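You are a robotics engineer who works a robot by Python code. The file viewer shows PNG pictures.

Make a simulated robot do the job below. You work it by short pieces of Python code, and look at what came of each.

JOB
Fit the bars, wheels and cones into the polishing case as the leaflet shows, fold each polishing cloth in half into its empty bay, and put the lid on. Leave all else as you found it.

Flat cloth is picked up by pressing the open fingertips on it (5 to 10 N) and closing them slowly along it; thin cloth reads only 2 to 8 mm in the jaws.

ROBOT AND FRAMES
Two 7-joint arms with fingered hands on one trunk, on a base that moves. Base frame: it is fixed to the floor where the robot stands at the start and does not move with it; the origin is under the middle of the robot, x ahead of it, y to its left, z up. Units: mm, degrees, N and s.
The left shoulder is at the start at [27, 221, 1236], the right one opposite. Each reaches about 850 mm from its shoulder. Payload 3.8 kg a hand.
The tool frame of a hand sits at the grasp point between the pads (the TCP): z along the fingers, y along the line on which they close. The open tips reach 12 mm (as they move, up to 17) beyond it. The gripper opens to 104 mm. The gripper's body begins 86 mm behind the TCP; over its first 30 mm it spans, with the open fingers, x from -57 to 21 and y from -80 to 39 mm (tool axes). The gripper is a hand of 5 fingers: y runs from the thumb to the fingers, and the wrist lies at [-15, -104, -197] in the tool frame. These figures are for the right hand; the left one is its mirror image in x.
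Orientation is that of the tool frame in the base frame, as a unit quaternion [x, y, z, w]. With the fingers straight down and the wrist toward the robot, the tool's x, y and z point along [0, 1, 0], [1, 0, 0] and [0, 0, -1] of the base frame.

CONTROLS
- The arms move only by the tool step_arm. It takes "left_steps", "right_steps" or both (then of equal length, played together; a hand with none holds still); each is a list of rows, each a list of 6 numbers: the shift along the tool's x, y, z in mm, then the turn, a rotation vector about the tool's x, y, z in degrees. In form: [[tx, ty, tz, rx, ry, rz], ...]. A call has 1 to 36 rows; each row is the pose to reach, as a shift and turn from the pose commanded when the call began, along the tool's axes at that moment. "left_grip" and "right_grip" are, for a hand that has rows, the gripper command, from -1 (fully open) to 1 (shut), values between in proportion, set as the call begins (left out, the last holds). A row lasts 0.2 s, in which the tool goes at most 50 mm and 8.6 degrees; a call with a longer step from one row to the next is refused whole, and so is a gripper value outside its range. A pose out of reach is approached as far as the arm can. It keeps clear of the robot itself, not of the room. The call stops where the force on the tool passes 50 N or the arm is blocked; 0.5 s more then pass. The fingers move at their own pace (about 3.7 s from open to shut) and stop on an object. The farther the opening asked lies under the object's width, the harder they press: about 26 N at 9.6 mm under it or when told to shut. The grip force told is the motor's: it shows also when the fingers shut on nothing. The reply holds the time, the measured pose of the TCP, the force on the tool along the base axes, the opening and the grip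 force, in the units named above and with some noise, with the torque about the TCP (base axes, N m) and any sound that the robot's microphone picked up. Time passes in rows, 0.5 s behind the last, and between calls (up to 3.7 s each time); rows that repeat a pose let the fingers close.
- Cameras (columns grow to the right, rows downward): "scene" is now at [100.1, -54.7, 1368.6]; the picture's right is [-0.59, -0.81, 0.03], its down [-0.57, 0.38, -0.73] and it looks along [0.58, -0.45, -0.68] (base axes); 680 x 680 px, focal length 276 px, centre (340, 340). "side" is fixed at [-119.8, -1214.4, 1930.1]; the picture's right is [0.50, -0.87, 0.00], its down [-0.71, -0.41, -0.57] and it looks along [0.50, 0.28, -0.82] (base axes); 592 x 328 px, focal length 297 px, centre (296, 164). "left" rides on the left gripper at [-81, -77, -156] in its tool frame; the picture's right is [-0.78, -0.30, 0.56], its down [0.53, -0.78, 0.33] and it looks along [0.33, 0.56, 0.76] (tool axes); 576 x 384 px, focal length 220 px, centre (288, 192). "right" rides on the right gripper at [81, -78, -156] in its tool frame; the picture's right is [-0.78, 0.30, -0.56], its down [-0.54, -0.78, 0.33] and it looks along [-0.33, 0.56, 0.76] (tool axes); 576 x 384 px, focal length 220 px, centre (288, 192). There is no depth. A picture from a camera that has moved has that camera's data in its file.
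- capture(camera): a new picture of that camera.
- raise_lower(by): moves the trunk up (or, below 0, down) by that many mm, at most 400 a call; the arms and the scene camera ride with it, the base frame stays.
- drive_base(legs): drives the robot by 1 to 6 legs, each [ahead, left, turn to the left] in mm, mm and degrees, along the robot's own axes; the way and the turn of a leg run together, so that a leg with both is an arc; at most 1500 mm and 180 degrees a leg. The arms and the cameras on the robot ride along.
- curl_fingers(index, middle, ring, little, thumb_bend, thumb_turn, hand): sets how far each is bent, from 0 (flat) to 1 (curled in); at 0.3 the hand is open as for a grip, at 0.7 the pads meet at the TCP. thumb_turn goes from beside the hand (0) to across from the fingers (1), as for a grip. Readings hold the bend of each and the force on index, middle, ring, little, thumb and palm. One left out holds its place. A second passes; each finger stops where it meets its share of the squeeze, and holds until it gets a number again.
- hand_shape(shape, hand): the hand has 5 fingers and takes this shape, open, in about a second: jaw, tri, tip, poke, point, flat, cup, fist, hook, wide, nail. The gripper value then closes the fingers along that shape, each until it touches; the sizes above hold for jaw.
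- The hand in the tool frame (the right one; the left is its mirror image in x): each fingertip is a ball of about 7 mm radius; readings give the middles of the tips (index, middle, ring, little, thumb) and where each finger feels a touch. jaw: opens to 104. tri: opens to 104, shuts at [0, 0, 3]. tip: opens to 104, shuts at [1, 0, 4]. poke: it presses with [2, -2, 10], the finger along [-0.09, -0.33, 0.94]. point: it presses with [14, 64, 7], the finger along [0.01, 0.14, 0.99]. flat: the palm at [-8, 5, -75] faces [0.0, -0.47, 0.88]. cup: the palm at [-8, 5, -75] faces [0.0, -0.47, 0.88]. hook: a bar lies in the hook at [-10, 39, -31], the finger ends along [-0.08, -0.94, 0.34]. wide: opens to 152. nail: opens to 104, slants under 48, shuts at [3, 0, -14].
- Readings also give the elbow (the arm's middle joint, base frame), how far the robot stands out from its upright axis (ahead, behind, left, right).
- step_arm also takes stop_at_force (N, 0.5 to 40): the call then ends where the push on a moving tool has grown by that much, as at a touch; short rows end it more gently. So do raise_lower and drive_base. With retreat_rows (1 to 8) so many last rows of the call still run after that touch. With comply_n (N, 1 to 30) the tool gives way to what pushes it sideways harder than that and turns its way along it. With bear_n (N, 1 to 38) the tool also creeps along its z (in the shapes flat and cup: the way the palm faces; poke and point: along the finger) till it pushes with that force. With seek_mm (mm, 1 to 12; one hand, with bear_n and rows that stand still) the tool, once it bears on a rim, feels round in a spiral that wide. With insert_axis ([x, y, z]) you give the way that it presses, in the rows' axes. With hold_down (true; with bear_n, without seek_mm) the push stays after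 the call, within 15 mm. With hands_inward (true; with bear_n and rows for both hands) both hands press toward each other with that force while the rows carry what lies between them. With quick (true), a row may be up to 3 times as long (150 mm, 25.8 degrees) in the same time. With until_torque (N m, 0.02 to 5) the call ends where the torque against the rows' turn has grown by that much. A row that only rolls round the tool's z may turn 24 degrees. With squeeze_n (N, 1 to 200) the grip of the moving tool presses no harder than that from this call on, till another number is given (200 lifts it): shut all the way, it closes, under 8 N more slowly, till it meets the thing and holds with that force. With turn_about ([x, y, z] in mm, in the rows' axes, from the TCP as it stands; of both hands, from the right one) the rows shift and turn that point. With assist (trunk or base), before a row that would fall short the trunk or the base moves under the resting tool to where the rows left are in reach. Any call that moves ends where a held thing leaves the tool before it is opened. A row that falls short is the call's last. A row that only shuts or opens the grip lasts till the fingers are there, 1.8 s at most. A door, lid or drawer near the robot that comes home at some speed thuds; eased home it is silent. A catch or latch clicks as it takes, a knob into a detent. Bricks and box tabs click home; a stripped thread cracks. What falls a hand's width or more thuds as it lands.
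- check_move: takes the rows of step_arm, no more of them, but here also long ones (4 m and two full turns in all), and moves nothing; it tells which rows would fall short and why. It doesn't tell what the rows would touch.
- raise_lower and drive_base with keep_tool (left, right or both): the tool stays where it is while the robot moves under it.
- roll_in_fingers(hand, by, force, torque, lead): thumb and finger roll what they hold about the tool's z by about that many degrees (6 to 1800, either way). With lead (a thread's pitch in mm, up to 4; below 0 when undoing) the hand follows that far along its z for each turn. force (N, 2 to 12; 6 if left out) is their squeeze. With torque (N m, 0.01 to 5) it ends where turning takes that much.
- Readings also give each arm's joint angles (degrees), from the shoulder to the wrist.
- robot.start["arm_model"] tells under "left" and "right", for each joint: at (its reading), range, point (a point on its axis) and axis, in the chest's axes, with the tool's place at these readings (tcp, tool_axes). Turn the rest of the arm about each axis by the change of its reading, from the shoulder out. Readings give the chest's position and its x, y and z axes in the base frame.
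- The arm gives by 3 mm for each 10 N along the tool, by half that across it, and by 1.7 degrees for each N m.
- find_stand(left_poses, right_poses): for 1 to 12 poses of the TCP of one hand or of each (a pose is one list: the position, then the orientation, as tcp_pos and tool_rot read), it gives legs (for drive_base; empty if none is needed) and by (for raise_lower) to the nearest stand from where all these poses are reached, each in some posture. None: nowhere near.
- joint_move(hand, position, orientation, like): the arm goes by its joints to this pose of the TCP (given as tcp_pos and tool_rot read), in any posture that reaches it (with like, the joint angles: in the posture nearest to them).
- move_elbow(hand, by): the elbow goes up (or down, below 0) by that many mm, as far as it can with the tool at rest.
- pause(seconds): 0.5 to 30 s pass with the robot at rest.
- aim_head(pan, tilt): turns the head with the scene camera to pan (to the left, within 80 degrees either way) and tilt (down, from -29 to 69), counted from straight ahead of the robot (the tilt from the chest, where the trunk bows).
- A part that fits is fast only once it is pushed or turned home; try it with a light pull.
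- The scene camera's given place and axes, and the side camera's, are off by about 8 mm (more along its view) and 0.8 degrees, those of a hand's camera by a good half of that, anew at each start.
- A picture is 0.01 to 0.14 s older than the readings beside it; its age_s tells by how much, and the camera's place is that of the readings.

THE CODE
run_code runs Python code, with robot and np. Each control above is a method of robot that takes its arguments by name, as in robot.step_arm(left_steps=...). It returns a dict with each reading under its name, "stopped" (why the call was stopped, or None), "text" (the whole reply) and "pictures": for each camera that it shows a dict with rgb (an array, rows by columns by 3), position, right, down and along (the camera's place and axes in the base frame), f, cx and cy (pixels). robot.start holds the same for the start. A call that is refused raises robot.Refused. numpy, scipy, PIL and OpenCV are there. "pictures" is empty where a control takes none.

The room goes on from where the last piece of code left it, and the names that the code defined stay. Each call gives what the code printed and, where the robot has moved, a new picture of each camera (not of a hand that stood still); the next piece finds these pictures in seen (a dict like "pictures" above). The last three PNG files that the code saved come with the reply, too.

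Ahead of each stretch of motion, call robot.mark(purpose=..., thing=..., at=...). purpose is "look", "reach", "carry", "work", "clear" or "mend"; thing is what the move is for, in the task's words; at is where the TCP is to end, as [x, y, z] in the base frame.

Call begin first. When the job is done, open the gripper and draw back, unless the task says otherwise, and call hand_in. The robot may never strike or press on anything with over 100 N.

Request:
begin()

```text
The code runs in /workdir/runs/start0.
clock: 0.0
left_tcp_pos: [457.8, -45.8, 1096.5]
left_tool_rot: [0.71, 0.705, 0.002, 0.003]
left_ft_force: [0.0, 0.0, 0.0]
left_moment: [0.0, 0.0, 0.0]
left_finger_gap: 103.7
left_gripper_force: 0.0
left_shape: jaw
left_bend: [0.3, 0.3, 0.3, 0.3, 0.3, 0.97]
left_finger forces: [0.1, 0.0, 0.0, 0.0, 0.0, 0.1]
left_fingertips: [[-6.3, 57.9, 2.7], [10.5, 58.9, 4.1], [28.3, 59.5, 0.0], [42.8, 57.7, -19.2], [-0.3, -59.5, 2.0]]
left_joint angles: [91.7, 19.5, -79.0, 107.7, 54.0, -96.8, 81.9]
left_elbow: [312.0, 290.8, 1232.9]
right_tcp_pos: [146.9, -576.6, 1001.3]
right_tool_rot: [0.705, 0.709, 0.001, 0.004]
right_ft_force: [0.0, 0.0, 0.0]
right_moment: [0.0, 0.0, 0.0]
right_finger_gap: 103.7
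right_gripper_force: 0.1
right_shape: jaw
right_bend: [0.3, 0.3, 0.3, 0.3, 0.3, 0.97]
right_finger forces: [0.0, 0.0, 0.0, 0.0, 0.1, 0.0]
right_fingertips: [[5.7, 58.8, 3.2], [-11.4, 58.9, 4.5], [-27.5, 59.1, -0.3], [-43.1, 56.0, -18.9], [0.0, -58.5, 2.0]]
right_joint angles: [-35.7, 23.4, 84.0, 117.7, 78.8, -95.3, -39.1]
right_elbow: [-132.0, -364.0, 1035.0]
trunk travel left (down, up): [-309.0, 147.0]
robot x, y, heading: [0.3, -0.4, 0.1]
stands out: [530.0, 320.0, 340.0, 640.0]
chest position: [-12.9, -0.2, 1238.0]
chest axes: [[0.9983, 0.0, -0.0587], [0.0, 1.0, 0.0001], [0.0587, -0.0001, 0.9983]]
head pan, tilt: [-36.0, 40.3]
at 0 s; pictures: scene, right, left, side
```

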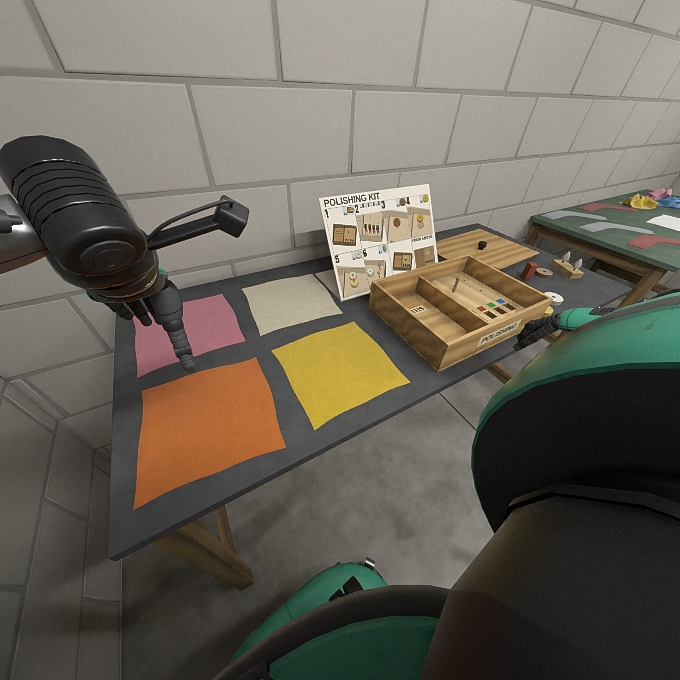

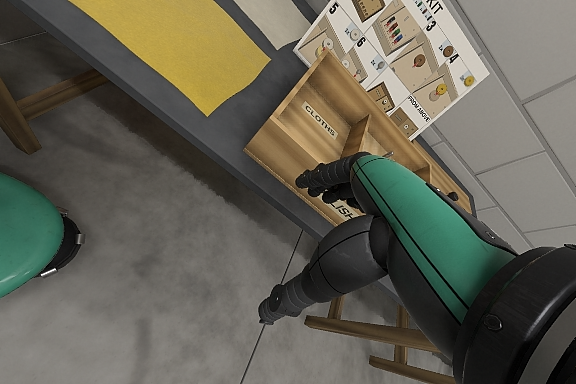

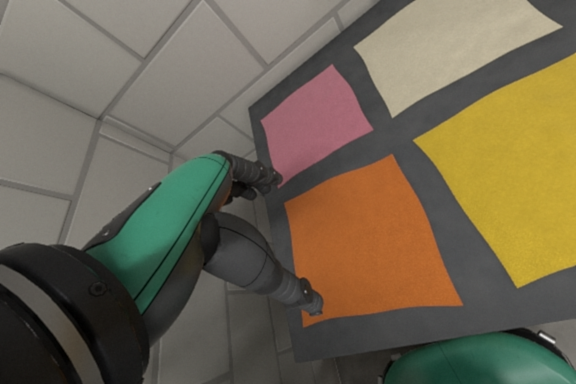

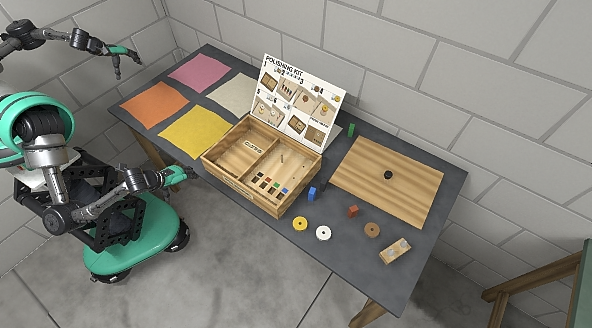

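```python
import os
from PIL import Image
print(robot.start.keys())
P=robot.start['pictures']
for k,v in P.items():
    print(k,{a:b for a,b in v.items() if a!='rgb'}, v['rgb'].shape)
def crop(pic,box,s,name):
    im=Image.fromarray(pic['rgb']).crop(box); im=im.resize((int(im.width*s),int(im.height*s)),Image.LANCZOS); im.save(name); return name
crop(P['scene'],(310,170,450,310),7,'a.png')
crop(P['side'],(180,40,480,300),4,'b.png')
crop(P['right'],(280,0,500,160),5,'c.png')
print(robot.start['arm_model'])
print(os.listdir('.'))
```

```text
dict_keys(['stopped', 'text', 'clock', 'left_tcp_pos', 'left_tool_rot', 'left_ft_force', 'left_moment', 'left_finger_gap', 'left_gripper_force', 'left_shape', 'left_bend', 'left_finger forces', 'left_fingertips', 'left_joint angles', 'left_elbow', 'right_tcp_pos', 'right_tool_rot', 'right_ft_force', 'right_moment', 'right_finger_gap', 'right_gripper_force', 'right_shape', 'right_bend', 'right_finger forces', 'right_fingertips', 'right_joint angles', 'right_elbow', 'trunk travel left (down, up)', 'robot x, y, heading', 'stands out', 'chest position', 'chest axes', 'head pan, tilt', 'pictures', 'arm_model'])
scene {'position': array([ 100.1,  -54.7, 1368.6]), 'right': array([-0.5872, -0.8087,  0.0345]), 'down': array([-0.5665,  0.3802, -0.7312]), 'along': array([ 0.5782, -0.4489, -0.6813]), 'f': 275.9, 'cx': 340.0, 'cy': 340.0, 'age_s': 0.022} (680, 680, 3)
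right {'position': array([  67.4, -495.4, 1156.7]), 'right': array([ 0.2965, -0.7733,  0.5603]), 'down': array([-0.7711, -0.5401, -0.3373]), 'along': array([ 0.5634, -0.332 , -0.7565]), 'f': 219.8, 'cx': 288.0, 'cy': 192.0, 'age_s': 0.023} (384, 576, 3)
left {'position': array([ 378.2, -126.4, 1251.3]), 'right': array([-0.2974, -0.7746, -0.5583]), 'down': array([-0.7712,  0.5396, -0.3377]), 'along': array([ 0.5627,  0.3301, -0.7579]), 'f': 219.8, 'cx': 288.0, 'cy': 192.0, 'age_s': 0.041} (384, 576, 3)
side {'position': array([ -119.8, -1214.4,  1930.1]), 'right': array([ 0.4957, -0.8685,  0.    ]), 'down': array([-0.7127, -0.4068, -0.5714]), 'along': array([ 0.4963,  0.2833, -0.8207]), 'f': 296.9, 'cx': 296.0, 'cy': 164.0, 'age_s': 0.033} (328, 592, 3)
{'left': {'at': [91.67, 19.54, -78.98, 107.65, 54.01, -96.83, 81.9], 'range': [[-66.0, 170.0], [-23.0, 147.0], [-147.0, 147.0], [2.0, 144.0], [-164.0, 164.0], [-115.0, 115.0], [-172.0, 172.0]], 'point': [[39.9, 152.2, 0.2], [39.9, 221.2, 0.2], [122.4, 250.5, 2.6], [324.5, 291.5, 14.2], [356.2, 189.5, 36.0], [361.1, -29.7, 76.8], [397.0, -30.0, 35.1]], 'axis': [[0.0, -1.0, 0.0001], [-0.0292, 0.0001, 0.9996], [-0.942, -0.3345, -0.0275], [0.0926, -0.1803, -0.9792], [-0.0217, 0.9829, -0.183], [-0.7511, -0.1369, -0.6459], [-0.6526, 0.0056, 0.7577]], 'slides': [False, False, False, False, False, False, False], 'tcp': [478.0, -45.8, -113.2], 'tool_axes': [[0.0067, 1.0, -0.0016], [0.9978, -0.0066, 0.0652], [0.0652, -0.0021, -0.9979]]}, 'right': {'at': [-35.69, 23.36, 84.05, 117.74, 78.81, -95.32, -39.14], 'range': [[-66.0, 170.0], [-23.0, 147.0], [-147.0, 147.0], [2.0, 144.0], [-164.0, 164.0], [-115.0, 115.0], [-172.0, 172.0]], 'point': [[39.9, -151.9, 0.3], [39.9, -221.0, 0.3], [-7.1, -255.7, -65.0], [-107.2, -363.8, -209.8], [-61.6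, -452.2, -165.1], [56.1, -591.2, -36.4], [92.0, -591.2, -78.1]], 'axis': [[0.0, -1.0, 0.0001], [-0.8122, 0.0001, 0.5834], [-0.5356, -0.3966, -0.7456], [-0.7838, -0.0952, 0.6137], [0.5275, -0.6235, 0.5771], [-0.4735, -0.7797, -0.4096], [0.6534, 0.0008, -0.757]], 'slides': [False, False, False, False, False, False, False], 'tcp': [173.3, -576.3, -226.4], 'tool_axes': [[-0.0055, 1.0, -0.0036], [0.9978, 0.0057, 0.0662], [0.0663, -0.0032, -0.9978]]}}
['now.json', '.link', '.new', 'a.png', '.mark', 'c.png', '.shown', 'printed.txt', 'pics', 'b.png']
at 0 s; pictures: a.png, b.png, c.png
```

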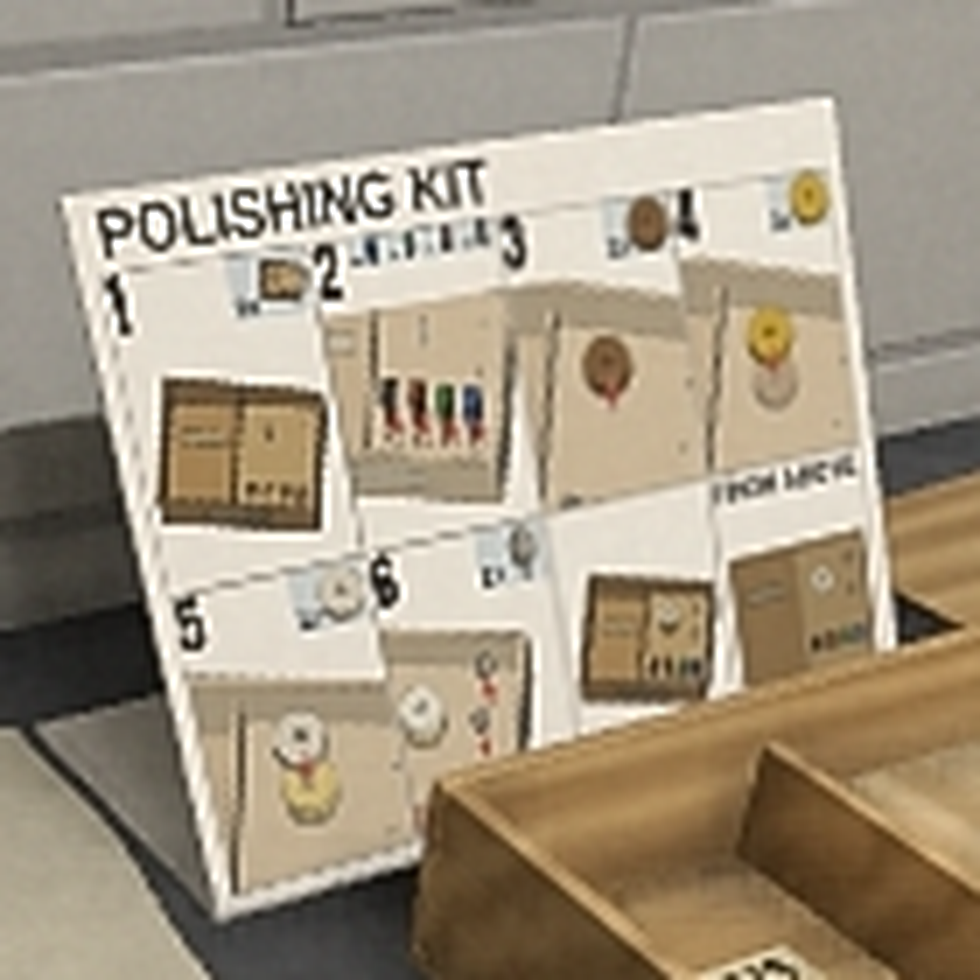

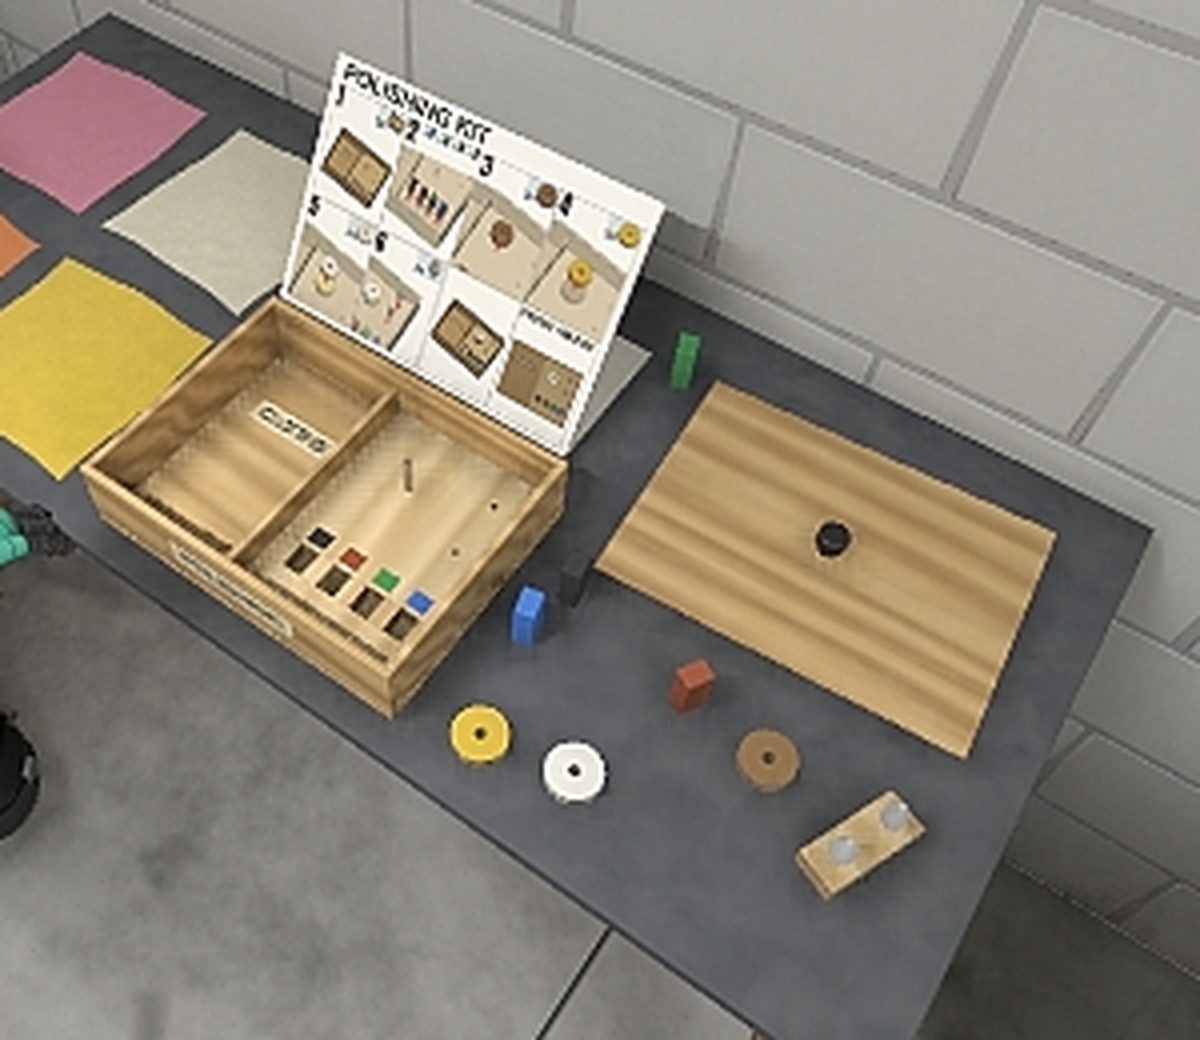

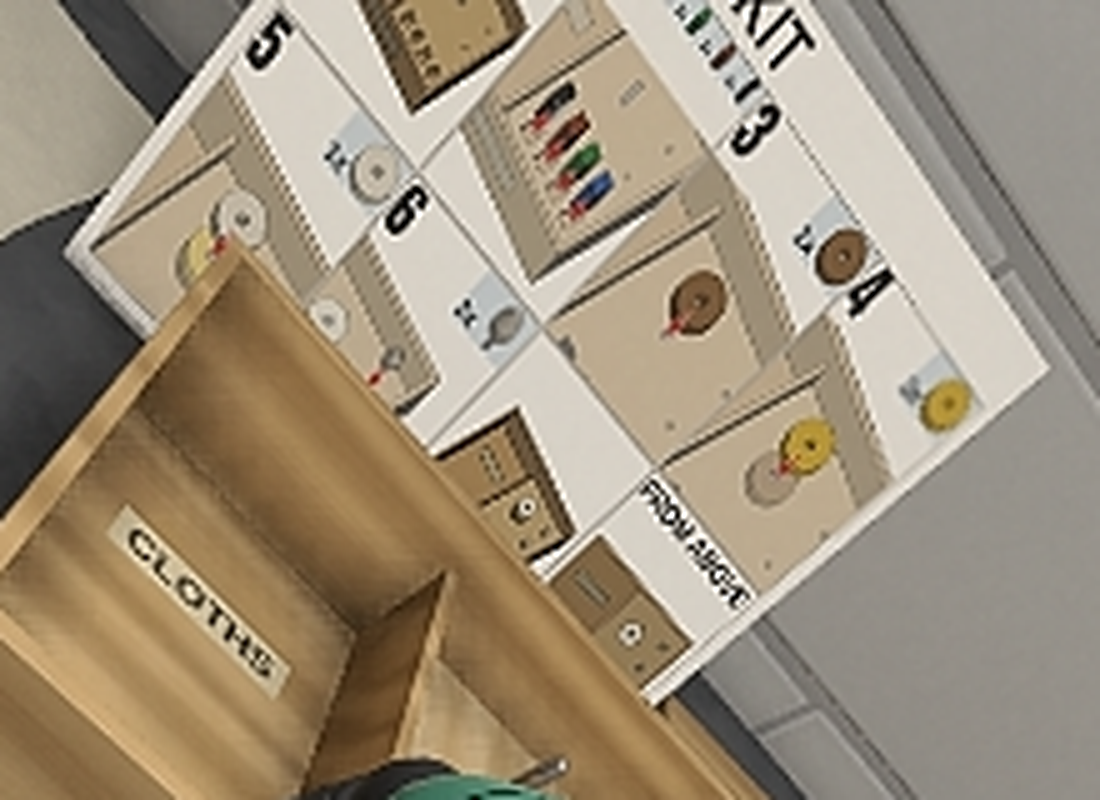

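```python
import numpy as np, cv2
from scipy.spatial.transform import Rotation as Rot
np.set_printoptions(precision=1,suppress=True,linewidth=150)
def ray(pic,u,v):
    d=np.array(pic['along'])+np.array(pic['right'])*(u-pic['cx'])/pic['f']+np.array(pic['down'])*(v-pic['cy'])/pic['f']
    return np.array(pic['position'],float),d/np.linalg.norm(d)
def onz(pic,u,v,z):
    o,d=ray(pic,u,v); return o+d*(z-o[2])/d[2]
def proj(pic,p):
    q=np.array(p,float)-pic['position']; z=q@pic['along']
    return np.array([pic['cx']+pic['f']*(q@pic['right'])/z, pic['cy']+pic['f']*(q@pic['down'])/z])
def tri(*obs):
    A=np.zeros((3,3));b=np.zeros(3);rs=[]
    for pic,u,v in obs:
        o,d=ray(pic,u,v);M=np.eye(3)-np.outer(d,d);A+=M;b+=M@o;rs.append((o,M))
    p=np.linalg.solve(A,b)
    return p,[round(float(np.linalg.norm(M@(p-o))),1) for o,M in rs]
from PIL import ImageDraw
def zoom(pic,box,s,name,pts=None,grid=10):
    im=Image.fromarray(pic['rgb']).crop(box); im=im.resize((int(im.width*s),int(im.height*s)),Image.BICUBIC)
    d=ImageDraw.Draw(im)
    if grid:
        for u in range((box[0]//grid+1)*grid,box[2],grid):
            d.line([((u-box[0])*s,0),((u-box[0])*s,8)],fill=(255,0,0)); d.text(((u-box[0])*s+2,8),str(u),fill=(255,0,0))
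        for v in range((box[1]//grid+1)*grid,box[3],grid):
            d.line([(0,(v-box[1])*s),(8,(v-box[1])*s)],fill=(255,0,0)); d.text((10,(v-box[1])*s-5),str(v),fill=(255,0,0))
    if pts is not None:
        for p in pts:
            u,v=proj(pic,p) if len(p)==3 else p
            x,y=(u-box[0])*s,(v-box[1])*s
            d.line([(x-5,y),(x+5,y)],fill=(0,255,255));d.line([(x,y-5),(x,y+5)],fill=(0,255,255))
    im.save(name)
S0=P['scene'];D0=P['side'];L0=P['left'];R0=P['right']
zoom(S0,(350,220,610,390),5,'a.png')
zoom(S0,(100,250,430,570),3,'b.png',grid=20)
zoom(D0,(95,30,335,230),5,'c.png')
```

```text
at 0 s; pictures: a.png, b.png, c.png
```

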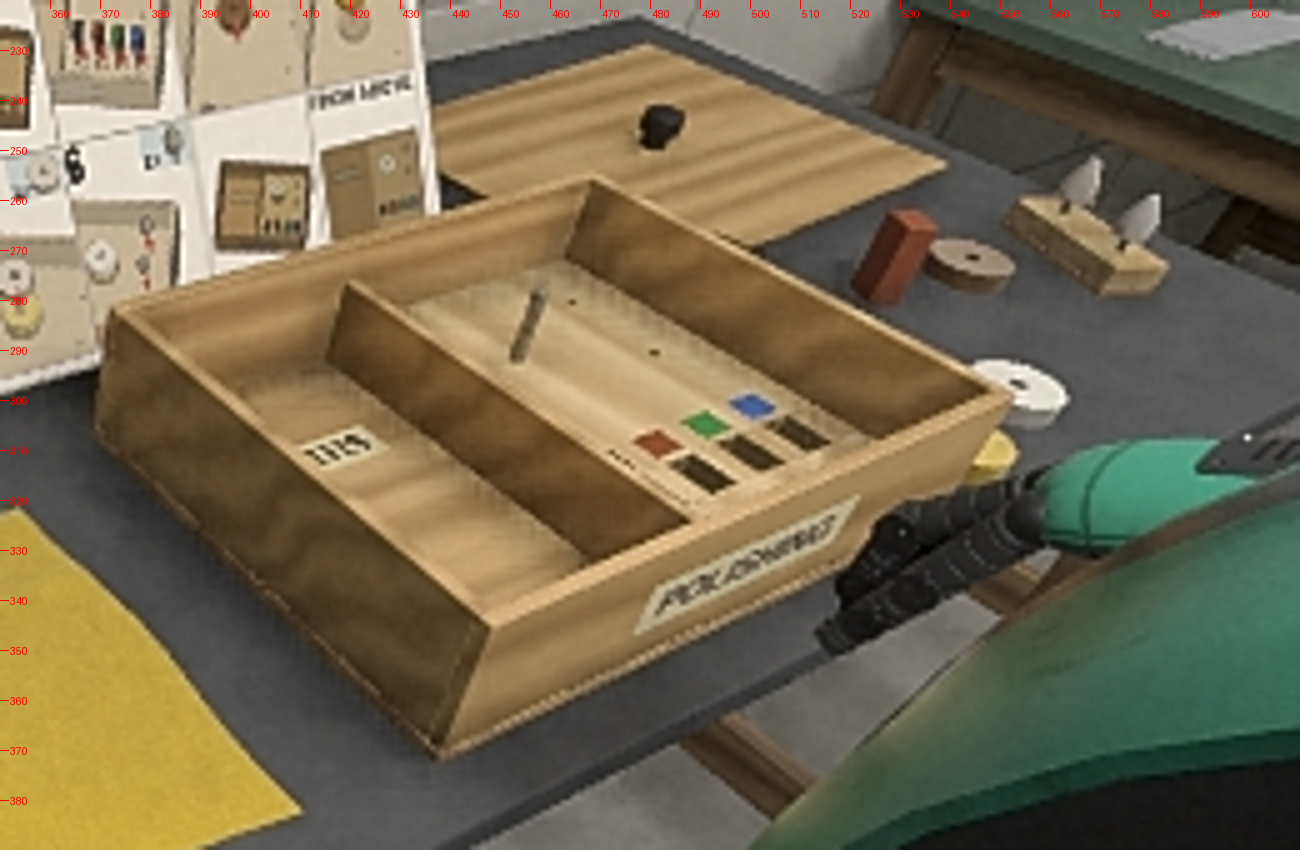

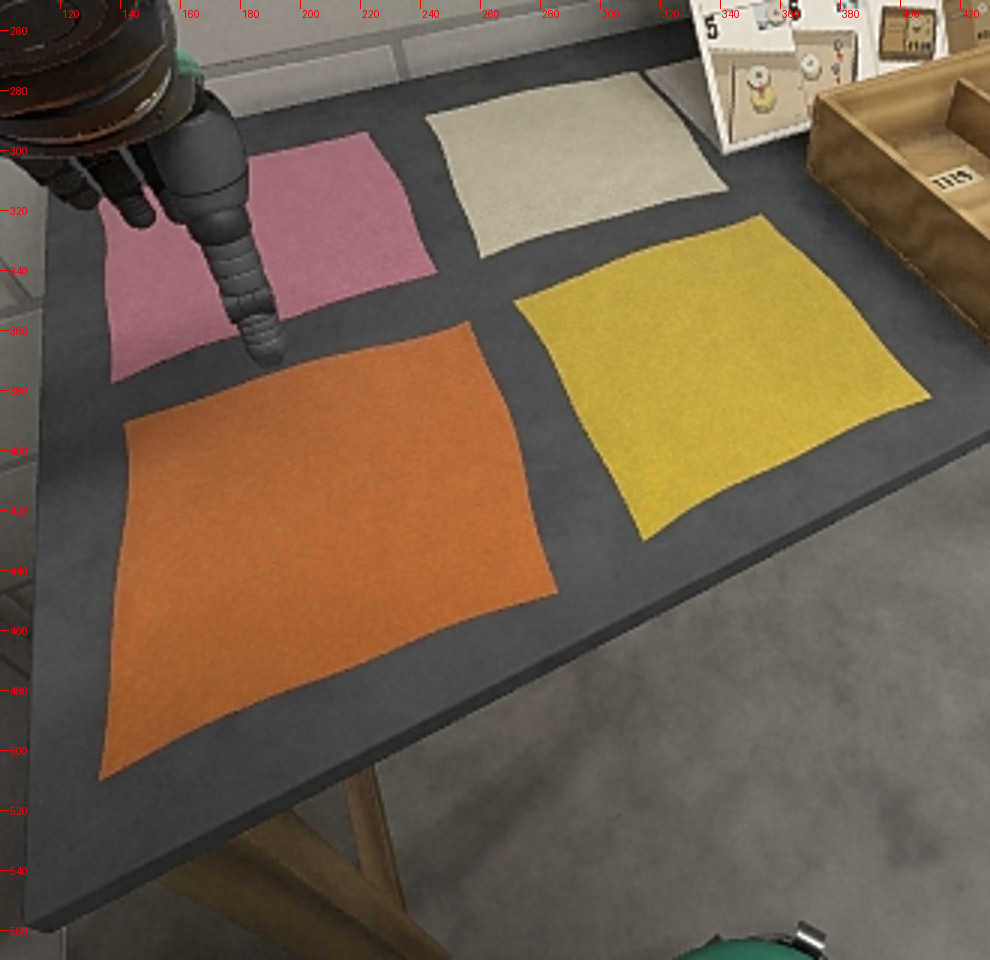

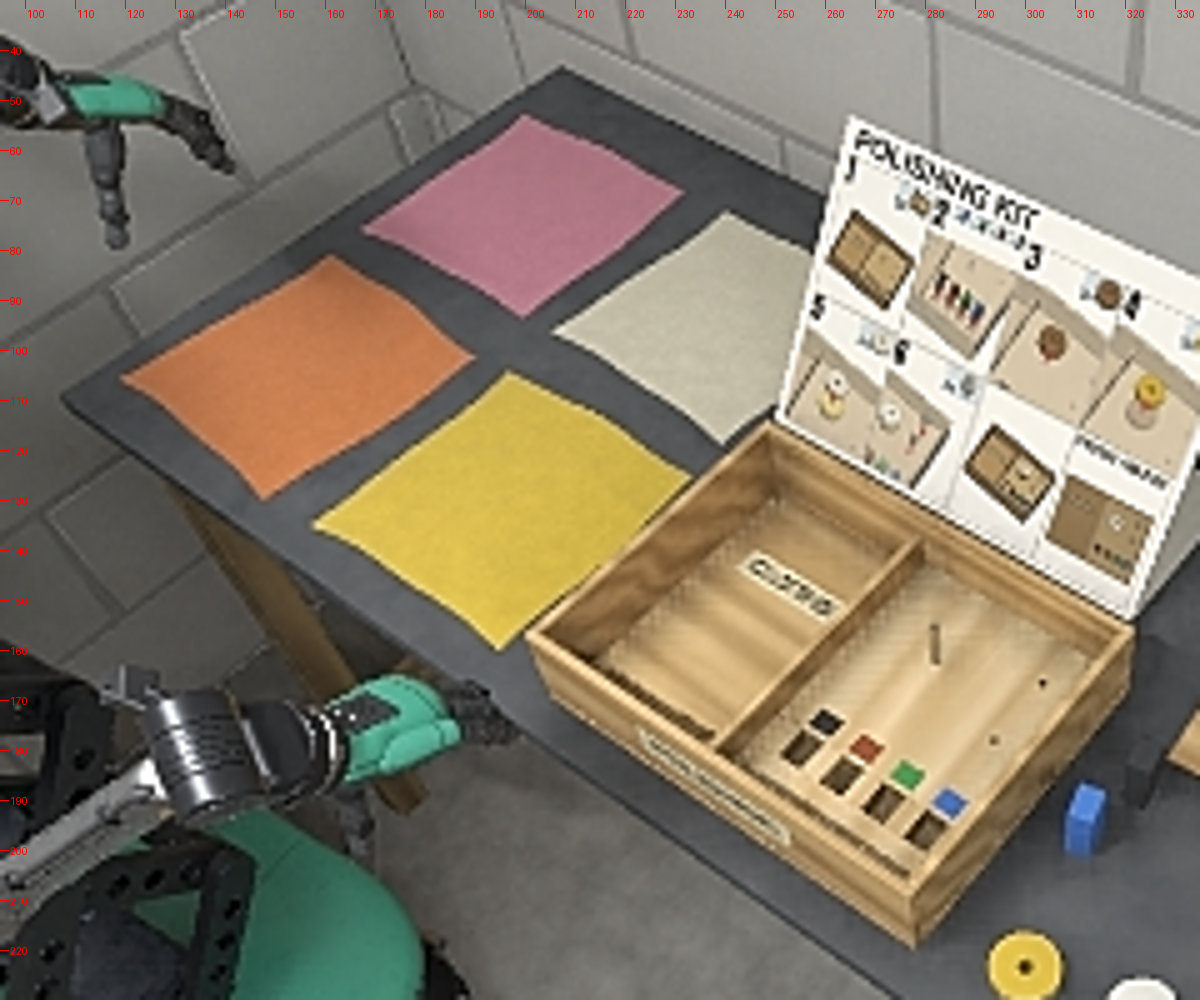

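```python
def sa(x,y): return (S0,350+x/5,220+y/5)
def sb(x,y): return (S0,100+x/3,250+y/3)
def dc(x,y): return (D0,95+x/5,30+y/5)
def db(x,y): return (D0,180+x/4,40+y/4)
pairs={
'or nl':(sb(100,780),dc(120,379),(L0,303,327)),
'or nr':(sb(558,593),dc(264,500),(L0,463,305)),
'or fr':(sb(469,321),dc(476,357),(L0,393,154)),
'or fl':(sb(124,424),dc(332,254),(L0,285,203)),
'ye nl':(sb(643,541),dc(312,525),(L0,518,288)),
'ye nr':(sb(932,397),dc(499,650),(R0,208,116)),
'ye fl':(sb(513,301),dc(507,371),(L0,413,141)),
'ye fr':(sb(763,214),(R0,271,59)),
'pi nl':(sb(111,383),dc(361,231)),
'pi nr':(sb(438,273),dc(524,319),(L0,373,130)),
'pi fr':(sb(367,131),dc(685,192),(L0,333,64)),
'be nl':(sb(482,258),dc(552,332),(L0,392,118)),
'be nr':(sb(729,189),dc(722,446),(L0,563,27)),
'be fl':(sb(425,116),dc(727,211),(L0,354,46)),
'case top nl':(sa(490,628),dc(526,634),(R0,243,149)),
'case top nr':(sa(1013,396),dc(914,898)),
'case top fr':(sa(594,174),dc(1135,627)),
'case top fl':(sa(110,305),dc(768,419),(R0,327,49)),
'case bot nl':(sa(440,760),dc(551,693)),
'div far':(sa(350,283),dc(918,540),(R0,369,114)),
'spindle top':(sa(540,290),dc(935,626)),
'spindle bot':(sa(517,360),dc(936,661)),
'hole far':(sa(572,301),dc(1042,683)),
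'hole near':(sa(654,352),dc(993,740)),
'sock blue':(sa(800,434),dc(926,829)),
'sock green':(sa(752,453),dc(884,802)),
'sock red':(sa(703,473),dc(842,774)),
'knob':(sa(661,114),db(833,536)),
'lid fr':(sa(648,43),db(1056,535)),
'lid nr':(sa(948,163),db(966,757)),
'red top':(sa(913,219),db(700,671)),
'brown':(sa(972,257),db(768,758)),
'white':(sa(1018,384),db(574,771)),
'cone far tip':(sa(1098,158),db(903,808)),
'cone near tip':(sa(1156,196),db(850,845)),
'leaf tl':((S0,318,197),db(340,52)),
'leaf tr':((S0,429,184),db(664,207)),
'table nl':(sb(30,922),dc(62,398)),
}
T={}
for k,v in pairs.items():
    T[k]=tri(*v); print(k,*T[k])
```

```text
or nl [401.  120.5 851. ] [1.5, 5.3, 5.9]
or nr [ 353.2 -128.6  852.7] [3.1, 3.2, 4.6]
or fr [ 598.6 -179.2  861.6] [1.6, 1.3, 2.7]
or fl [646.   66.7 857.8] [3.3, 2.6, 5.4]
ye nl [ 351.8 -191.9  854. ] [2.9, 2.2, 3.6]
ye nr [ 323.3 -445.2  857.9] [1.5, 1.9, 2.0]
ye fl [ 599.9 -218.8  860.5] [1.1, 1.6, 2.4]
ye fr [ 569.9 -468.9  861.3] [1.7, 1.7]
pi nl [690.6  70.6 857.4] [0.5, 0.5]
pi nr [ 671.  -180.6  858.7] [1.4, 2.3, 3.6]
pi fr [ 919.1 -205.6  863. ] [3.2, 1.1, 4.0]
be nl [ 668.4 -220.4  859.2] [2.2, 1.3, 3.3]
be nr [ 627.  -468.6  857.2] [1.5, 2.3, 3.0]
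be fl [ 914.6 -267.2  864. ] [3.9, 1.3, 5.0]
case top nl [ 296.4 -517.8  933. ] [18.8, 19.8, 36.9]
case top nr [ 262.4 -919.1  950.6] [2.0, 2.0]
case top fr [ 556.8 -949.4  953.7] [3.1, 3.1]
case top fl [ 605.2 -552.4  950.1] [2.3, 2.5, 3.7]
case bot nl [ 306.  -518.2  864.7] [2.5, 2.5]
div far [ 573.2 -728.5  925.5] [3.0, 3.6, 5.3]
spindle top [ 486.2 -801.5  942.8] [0.7, 0.7]
spindle bot [ 484.6 -801.1  893.6] [1.1, 1.1]
hole far [ 508.4 -891.3  895.5] [1.1, 1.1]
hole near [ 439.7 -883.4  894.7] [0.7, 0.7]
sock blue [ 339.1 -879.2  894.8] [2.9, 2.9]
sock green [ 344.4 -836.9  894. ] [2.2, 2.2]
sock red [ 349.5 -793.5  894.3] [2.2, 2.2]
knob [  651.  -1214.6   897.3] [0.5, 0.5]
lid fr [  788.3 -1420.    871.2] [0.1, 0.1]
lid nr [  492.2 -1408.1   871.6] [2.1, 2.1]
red top [  423.1 -1158.    920.8] [3.0, 3.0]
brown [  397.8 -1246.5   874.9] [1.6, 1.6]
white [  296.2 -1094.1   874.4] [1.7, 1.7]
cone far tip [  386.5 -1363.5   928.9] [1.3, 1.3]
cone near tip [  333.8 -1334.6   927.5] [0.7, 0.7]
leaf tl [ 825.4 -515.1 1125.6] [2.1, 2.1]
leaf tr [ 773.5 -934.4 1123.4] [1.4, 1.4]
table nl [350.4 156.6 850.8] [0.1, 0.1]
at 0 s; pictures: none, as the robot has not moved
```

```python
zoom(D0,(280,100,420,270),7,'a.png')
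for k,(x,y,z) in {'green top':(686,342,920),'green bot':(680,384,860),'blue top':(530,600,920),'black top':(578,560,920),'yellow':(480,734,875),'lid nl':(596,566,871),'lid fl':(718,380,871),'tab fr':(1153,528,860),'tab edge':(760,1035,860),'tab edge2':(75,555,860),'tab r':(918,1035,860)}.items():
    print(k,onz(*db(x,y),z))
print(onz(*dc(563,66),860), onz(*dc(62,398),855))
print(onz(*sb(30,922),853),onz(*sb(985,428),858))
zoom(S0,(500,170,680,330),6,'b.png')
zoom(D0,(0,0,260,300),3.5,'c.png',grid=20)
```

```text
green top [ 802.1 -979.4  920. ]
green bot [ 792.4 -986.   860. ]
blue top [ 415.5 -983.1  920. ]
black top [  479.8 -1003.2   920. ]
yellow [  286.5 -1000.    875. ]
lid nl [  511.6 -1012.6   871. ]
lid fl [  810.6 -1024.3   871. ]
tab fr [  858.9 -1510.7   860. ]
tab edge [  173.9 -1331.1   860. ]
tab edge2 [ 256.4 -524.3  860. ]
tab r [  239.2 -1445.6   860. ]
[1042.1   72.5  860. ] [348.7 151.3 855. ]
[349.3 155.7 853. ] [ 277.9 -455.2  858. ]
at 0 s; pictures: a.png, b.png, c.png
```

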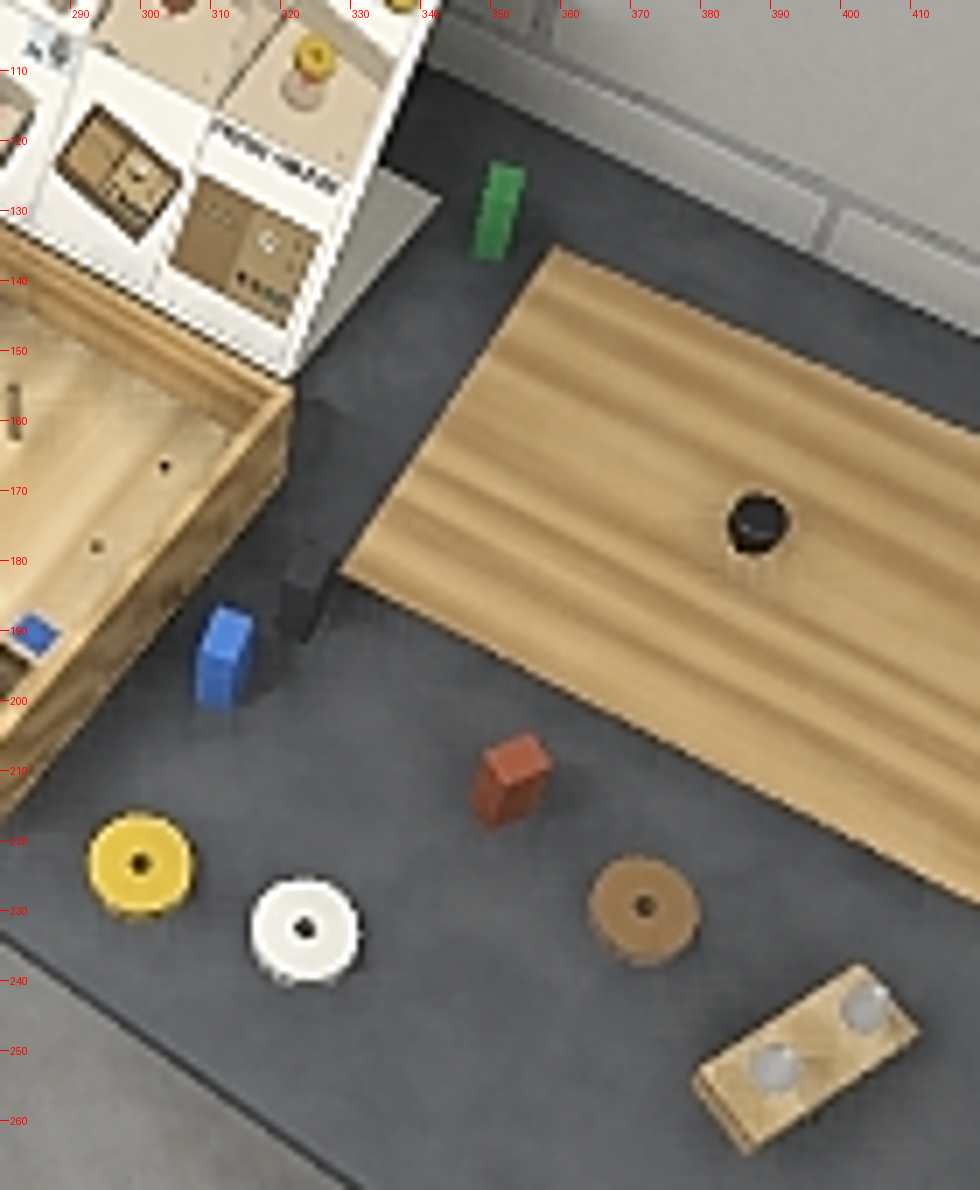

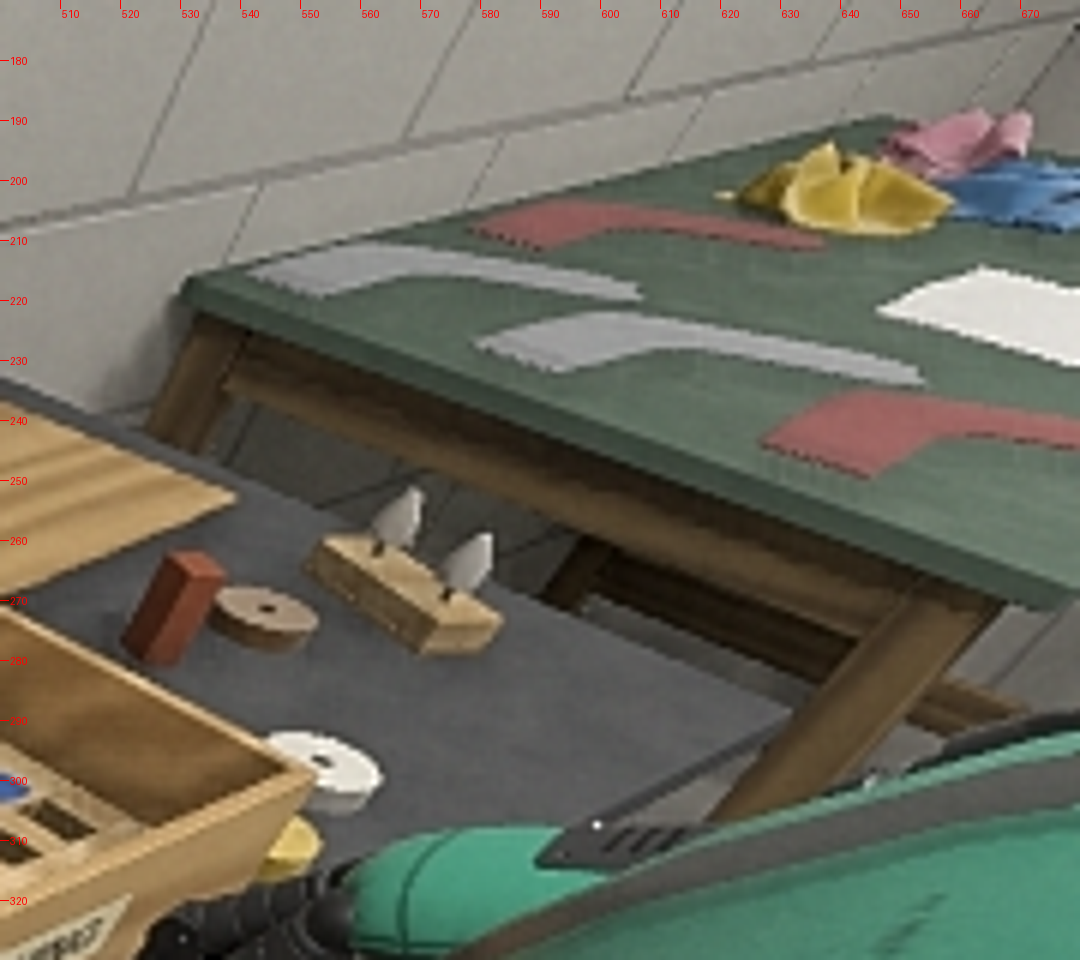

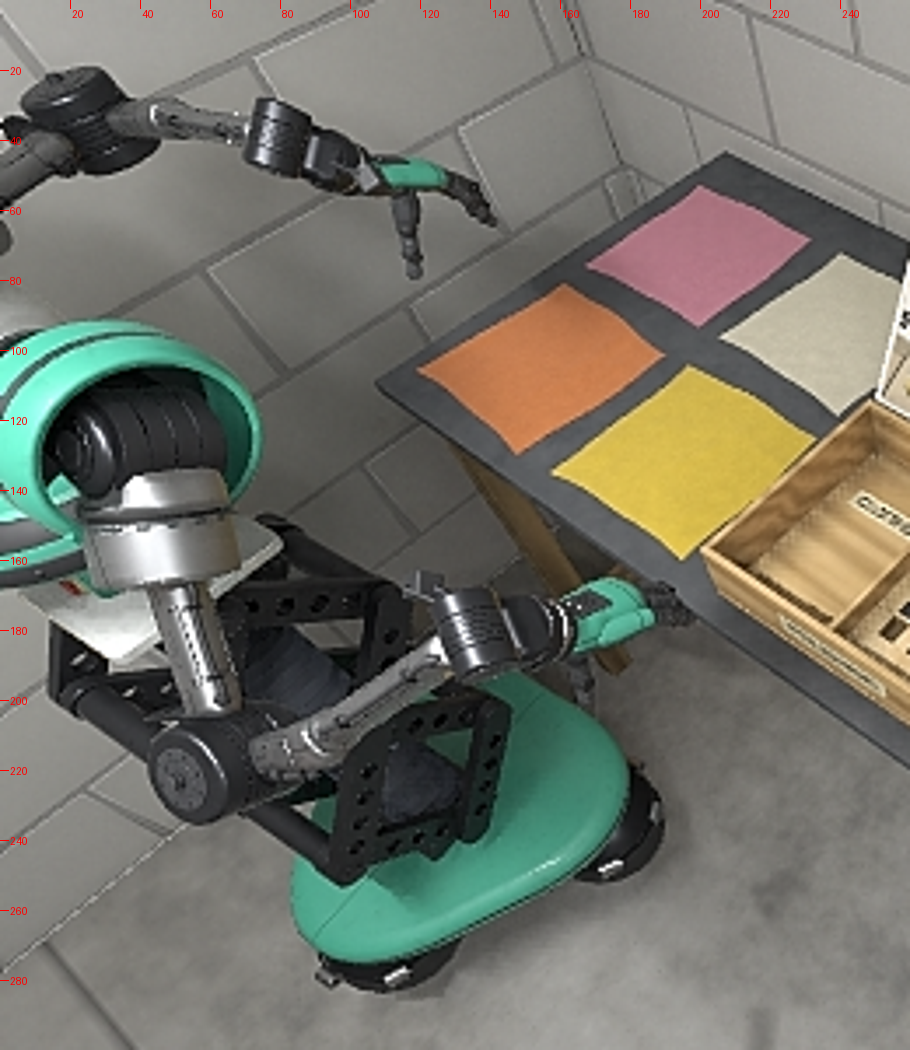

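```python
TH=np.radians(-6.7)
EU=np.array([np.cos(TH),np.sin(TH),0]);EV=np.array([-np.sin(TH),np.cos(TH),0]);EZ=np.array([0,0,1.])
def W(u,v,z): return u*EU+v*EV+z*EZ
def UV(p): p=np.array(p,float); return np.array([p@EU,p@EV,p[2]])
RD=np.array([[0,1,0],[1,0,0],[0,0,-1.]]).T
def RT(yaw=0,pitch=0,roll=0):
    # yaw from the bench's depth direction; pitch>0 : fingers point ahead; roll about tool y
    return Rot.from_euler('z',np.degrees(TH)+yaw,degrees=True).as_matrix()@RD@Rot.from_euler('x',-pitch,degrees=True).as_matrix()@Rot.from_euler('y',roll,degrees=True).as_matrix()
def pose(p,R): return [float(x) for x in p]+[float(x) for x in Rot.from_matrix(R).as_quat()]
for k in T: print(k,UV(T[k][0]))
ps=[pose(W(440,-704,920),RT(0)),pose(W(440,-833,920),RT(0)),pose(W(575,-739,910),RT(0)),pose(W(609,-825,920),RT(0)),pose(W(906,-883,905),RT(60)),pose(W(555,-1100,905),RT(0)),pose(W(401,-960,872),RT(0)),pose(W(543,-1308,910),RT(0)),pose(W(789,-1130,890),RT(0))]
print(robot.find_stand(right_poses=ps))
print(robot.find_stand(right_poses=ps[:4]+ps[5:8]))
AM=robot.start['arm_model']
def fk(hand,q,st=None,full=False):
    m=AM[hand]; R=np.eye(3); t=np.zeros(3); pts=[]
    for i in range(7):
        a=np.array(m['axis'][i]);a=a/np.linalg.norm(a);p=np.array(m['point'][i])
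        pts.append(R@p+t)
        Ri=Rot.from_rotvec(a*np.radians(q[i]-m['at'][i])).as_matrix()
        t=t+R@(p-Ri@p); R=R@Ri
    p=R@np.array(m['tcp'])+t; Rt=R@np.array(m['tool_axes']).T
    if st is not None:
        C=np.array(st['chest axes']).T; c=np.array(st['chest position'])
        p=C@p+c; Rt=C@Rt; pts=[C@x+c for x in pts]
    return (p,Rt,pts) if full else (p,Rt)
print(fk('right',robot.start['right_joint angles'],robot.start,True))
```

```text
or nl [384.2 166.5 851. ]
or nr [365.8 -86.5 852.7]
or fr [ 615.4 -108.1  861.6]
or fl [633.8 141.6 857.8]
ye nl [ 371.8 -149.6  854. ]
ye nr [ 373.  -404.4  857.9]
ye fl [ 621.3 -147.3  860.5]
ye fr [ 620.7 -399.2  861.3]
pi nl [677.6 150.7 857.4]
pi nr [ 687.5 -101.1  858.7]
pi fr [936.8 -97.  863. ]
be nl [ 689.5 -141.   859.2]
be nr [ 677.4 -392.2  857.2]
be fl [ 939.5 -158.7  864. ]
case top nl [ 354.8 -479.7  933. ]
case top nr [ 367.9 -882.2  950.6]
case top fr [ 663.8 -877.9  953.7]
case top fl [ 665.5 -478.   950.1]
case bot nl [ 364.3 -478.9  864.7]
div far [ 654.2 -656.7  925.5]
spindle top [ 576.4 -739.3  942.8]
spindle bot [ 574.8 -739.1  893.6]
hole far [ 608.9 -825.9  895.5]
hole near [ 539.7 -826.   894.7]
sock blue [ 439.3 -833.6  894.8]
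sock green [ 439.7 -791.   894. ]
sock red [ 439.6 -747.3  894.3]
knob [  788.2 -1130.4   897.3]
lid fr [  948.6 -1318.3   871.2]
lid nr [  653.1 -1341.1   871.6]
red top [  555.3 -1100.8   920.8]
brown [  540.5 -1191.6   874.9]
white [  421.8 -1052.1   874.4]
cone far tip [  542.9 -1309.1   928.9]
cone near tip [  487.2 -1286.5   927.5]
leaf tl [ 879.9 -415.3 1125.6]
leaf tr [ 877.3 -837.7 1123.4]
table nl [329.8 196.4 850.8]
{'stopped': None, 'text': 'legs: [[0.0, -1050.0, 0.0], [0.0, 0.0, 90.0]]\nby: 100.0', 'legs': [[0.0, -1050.0, 0.0], [0.0, 0.0, 90.0]], 'by': 100.0, 'pictures': {}}
{'stopped': None, 'text': 'legs: [[0.0, -825.0, 0.0]]\nby: 100.0', 'legs': [[0.0, -825.0, 0.0]], 'by': 100.0, 'pictures': {}}
(array([ 147. , -576.5, 1001.6]), array([[-0.,  1.,  0.],
       [ 1.,  0., -0.],
       [-0.,  0., -1.]]), [array([  26.9, -152.1, 1235.9]), array([  26.9, -221.2, 1235.9]), array([ -23.8, -255.9, 1173.5]), array([-132.2, -364.2, 1034.9]), array([ -84. , -452.6, 1076.8]), array([  41.2, -591.5, 1198.2]), array([  74.6, -591.5, 1154.4])])
at 0 s; pictures: scene, side
```

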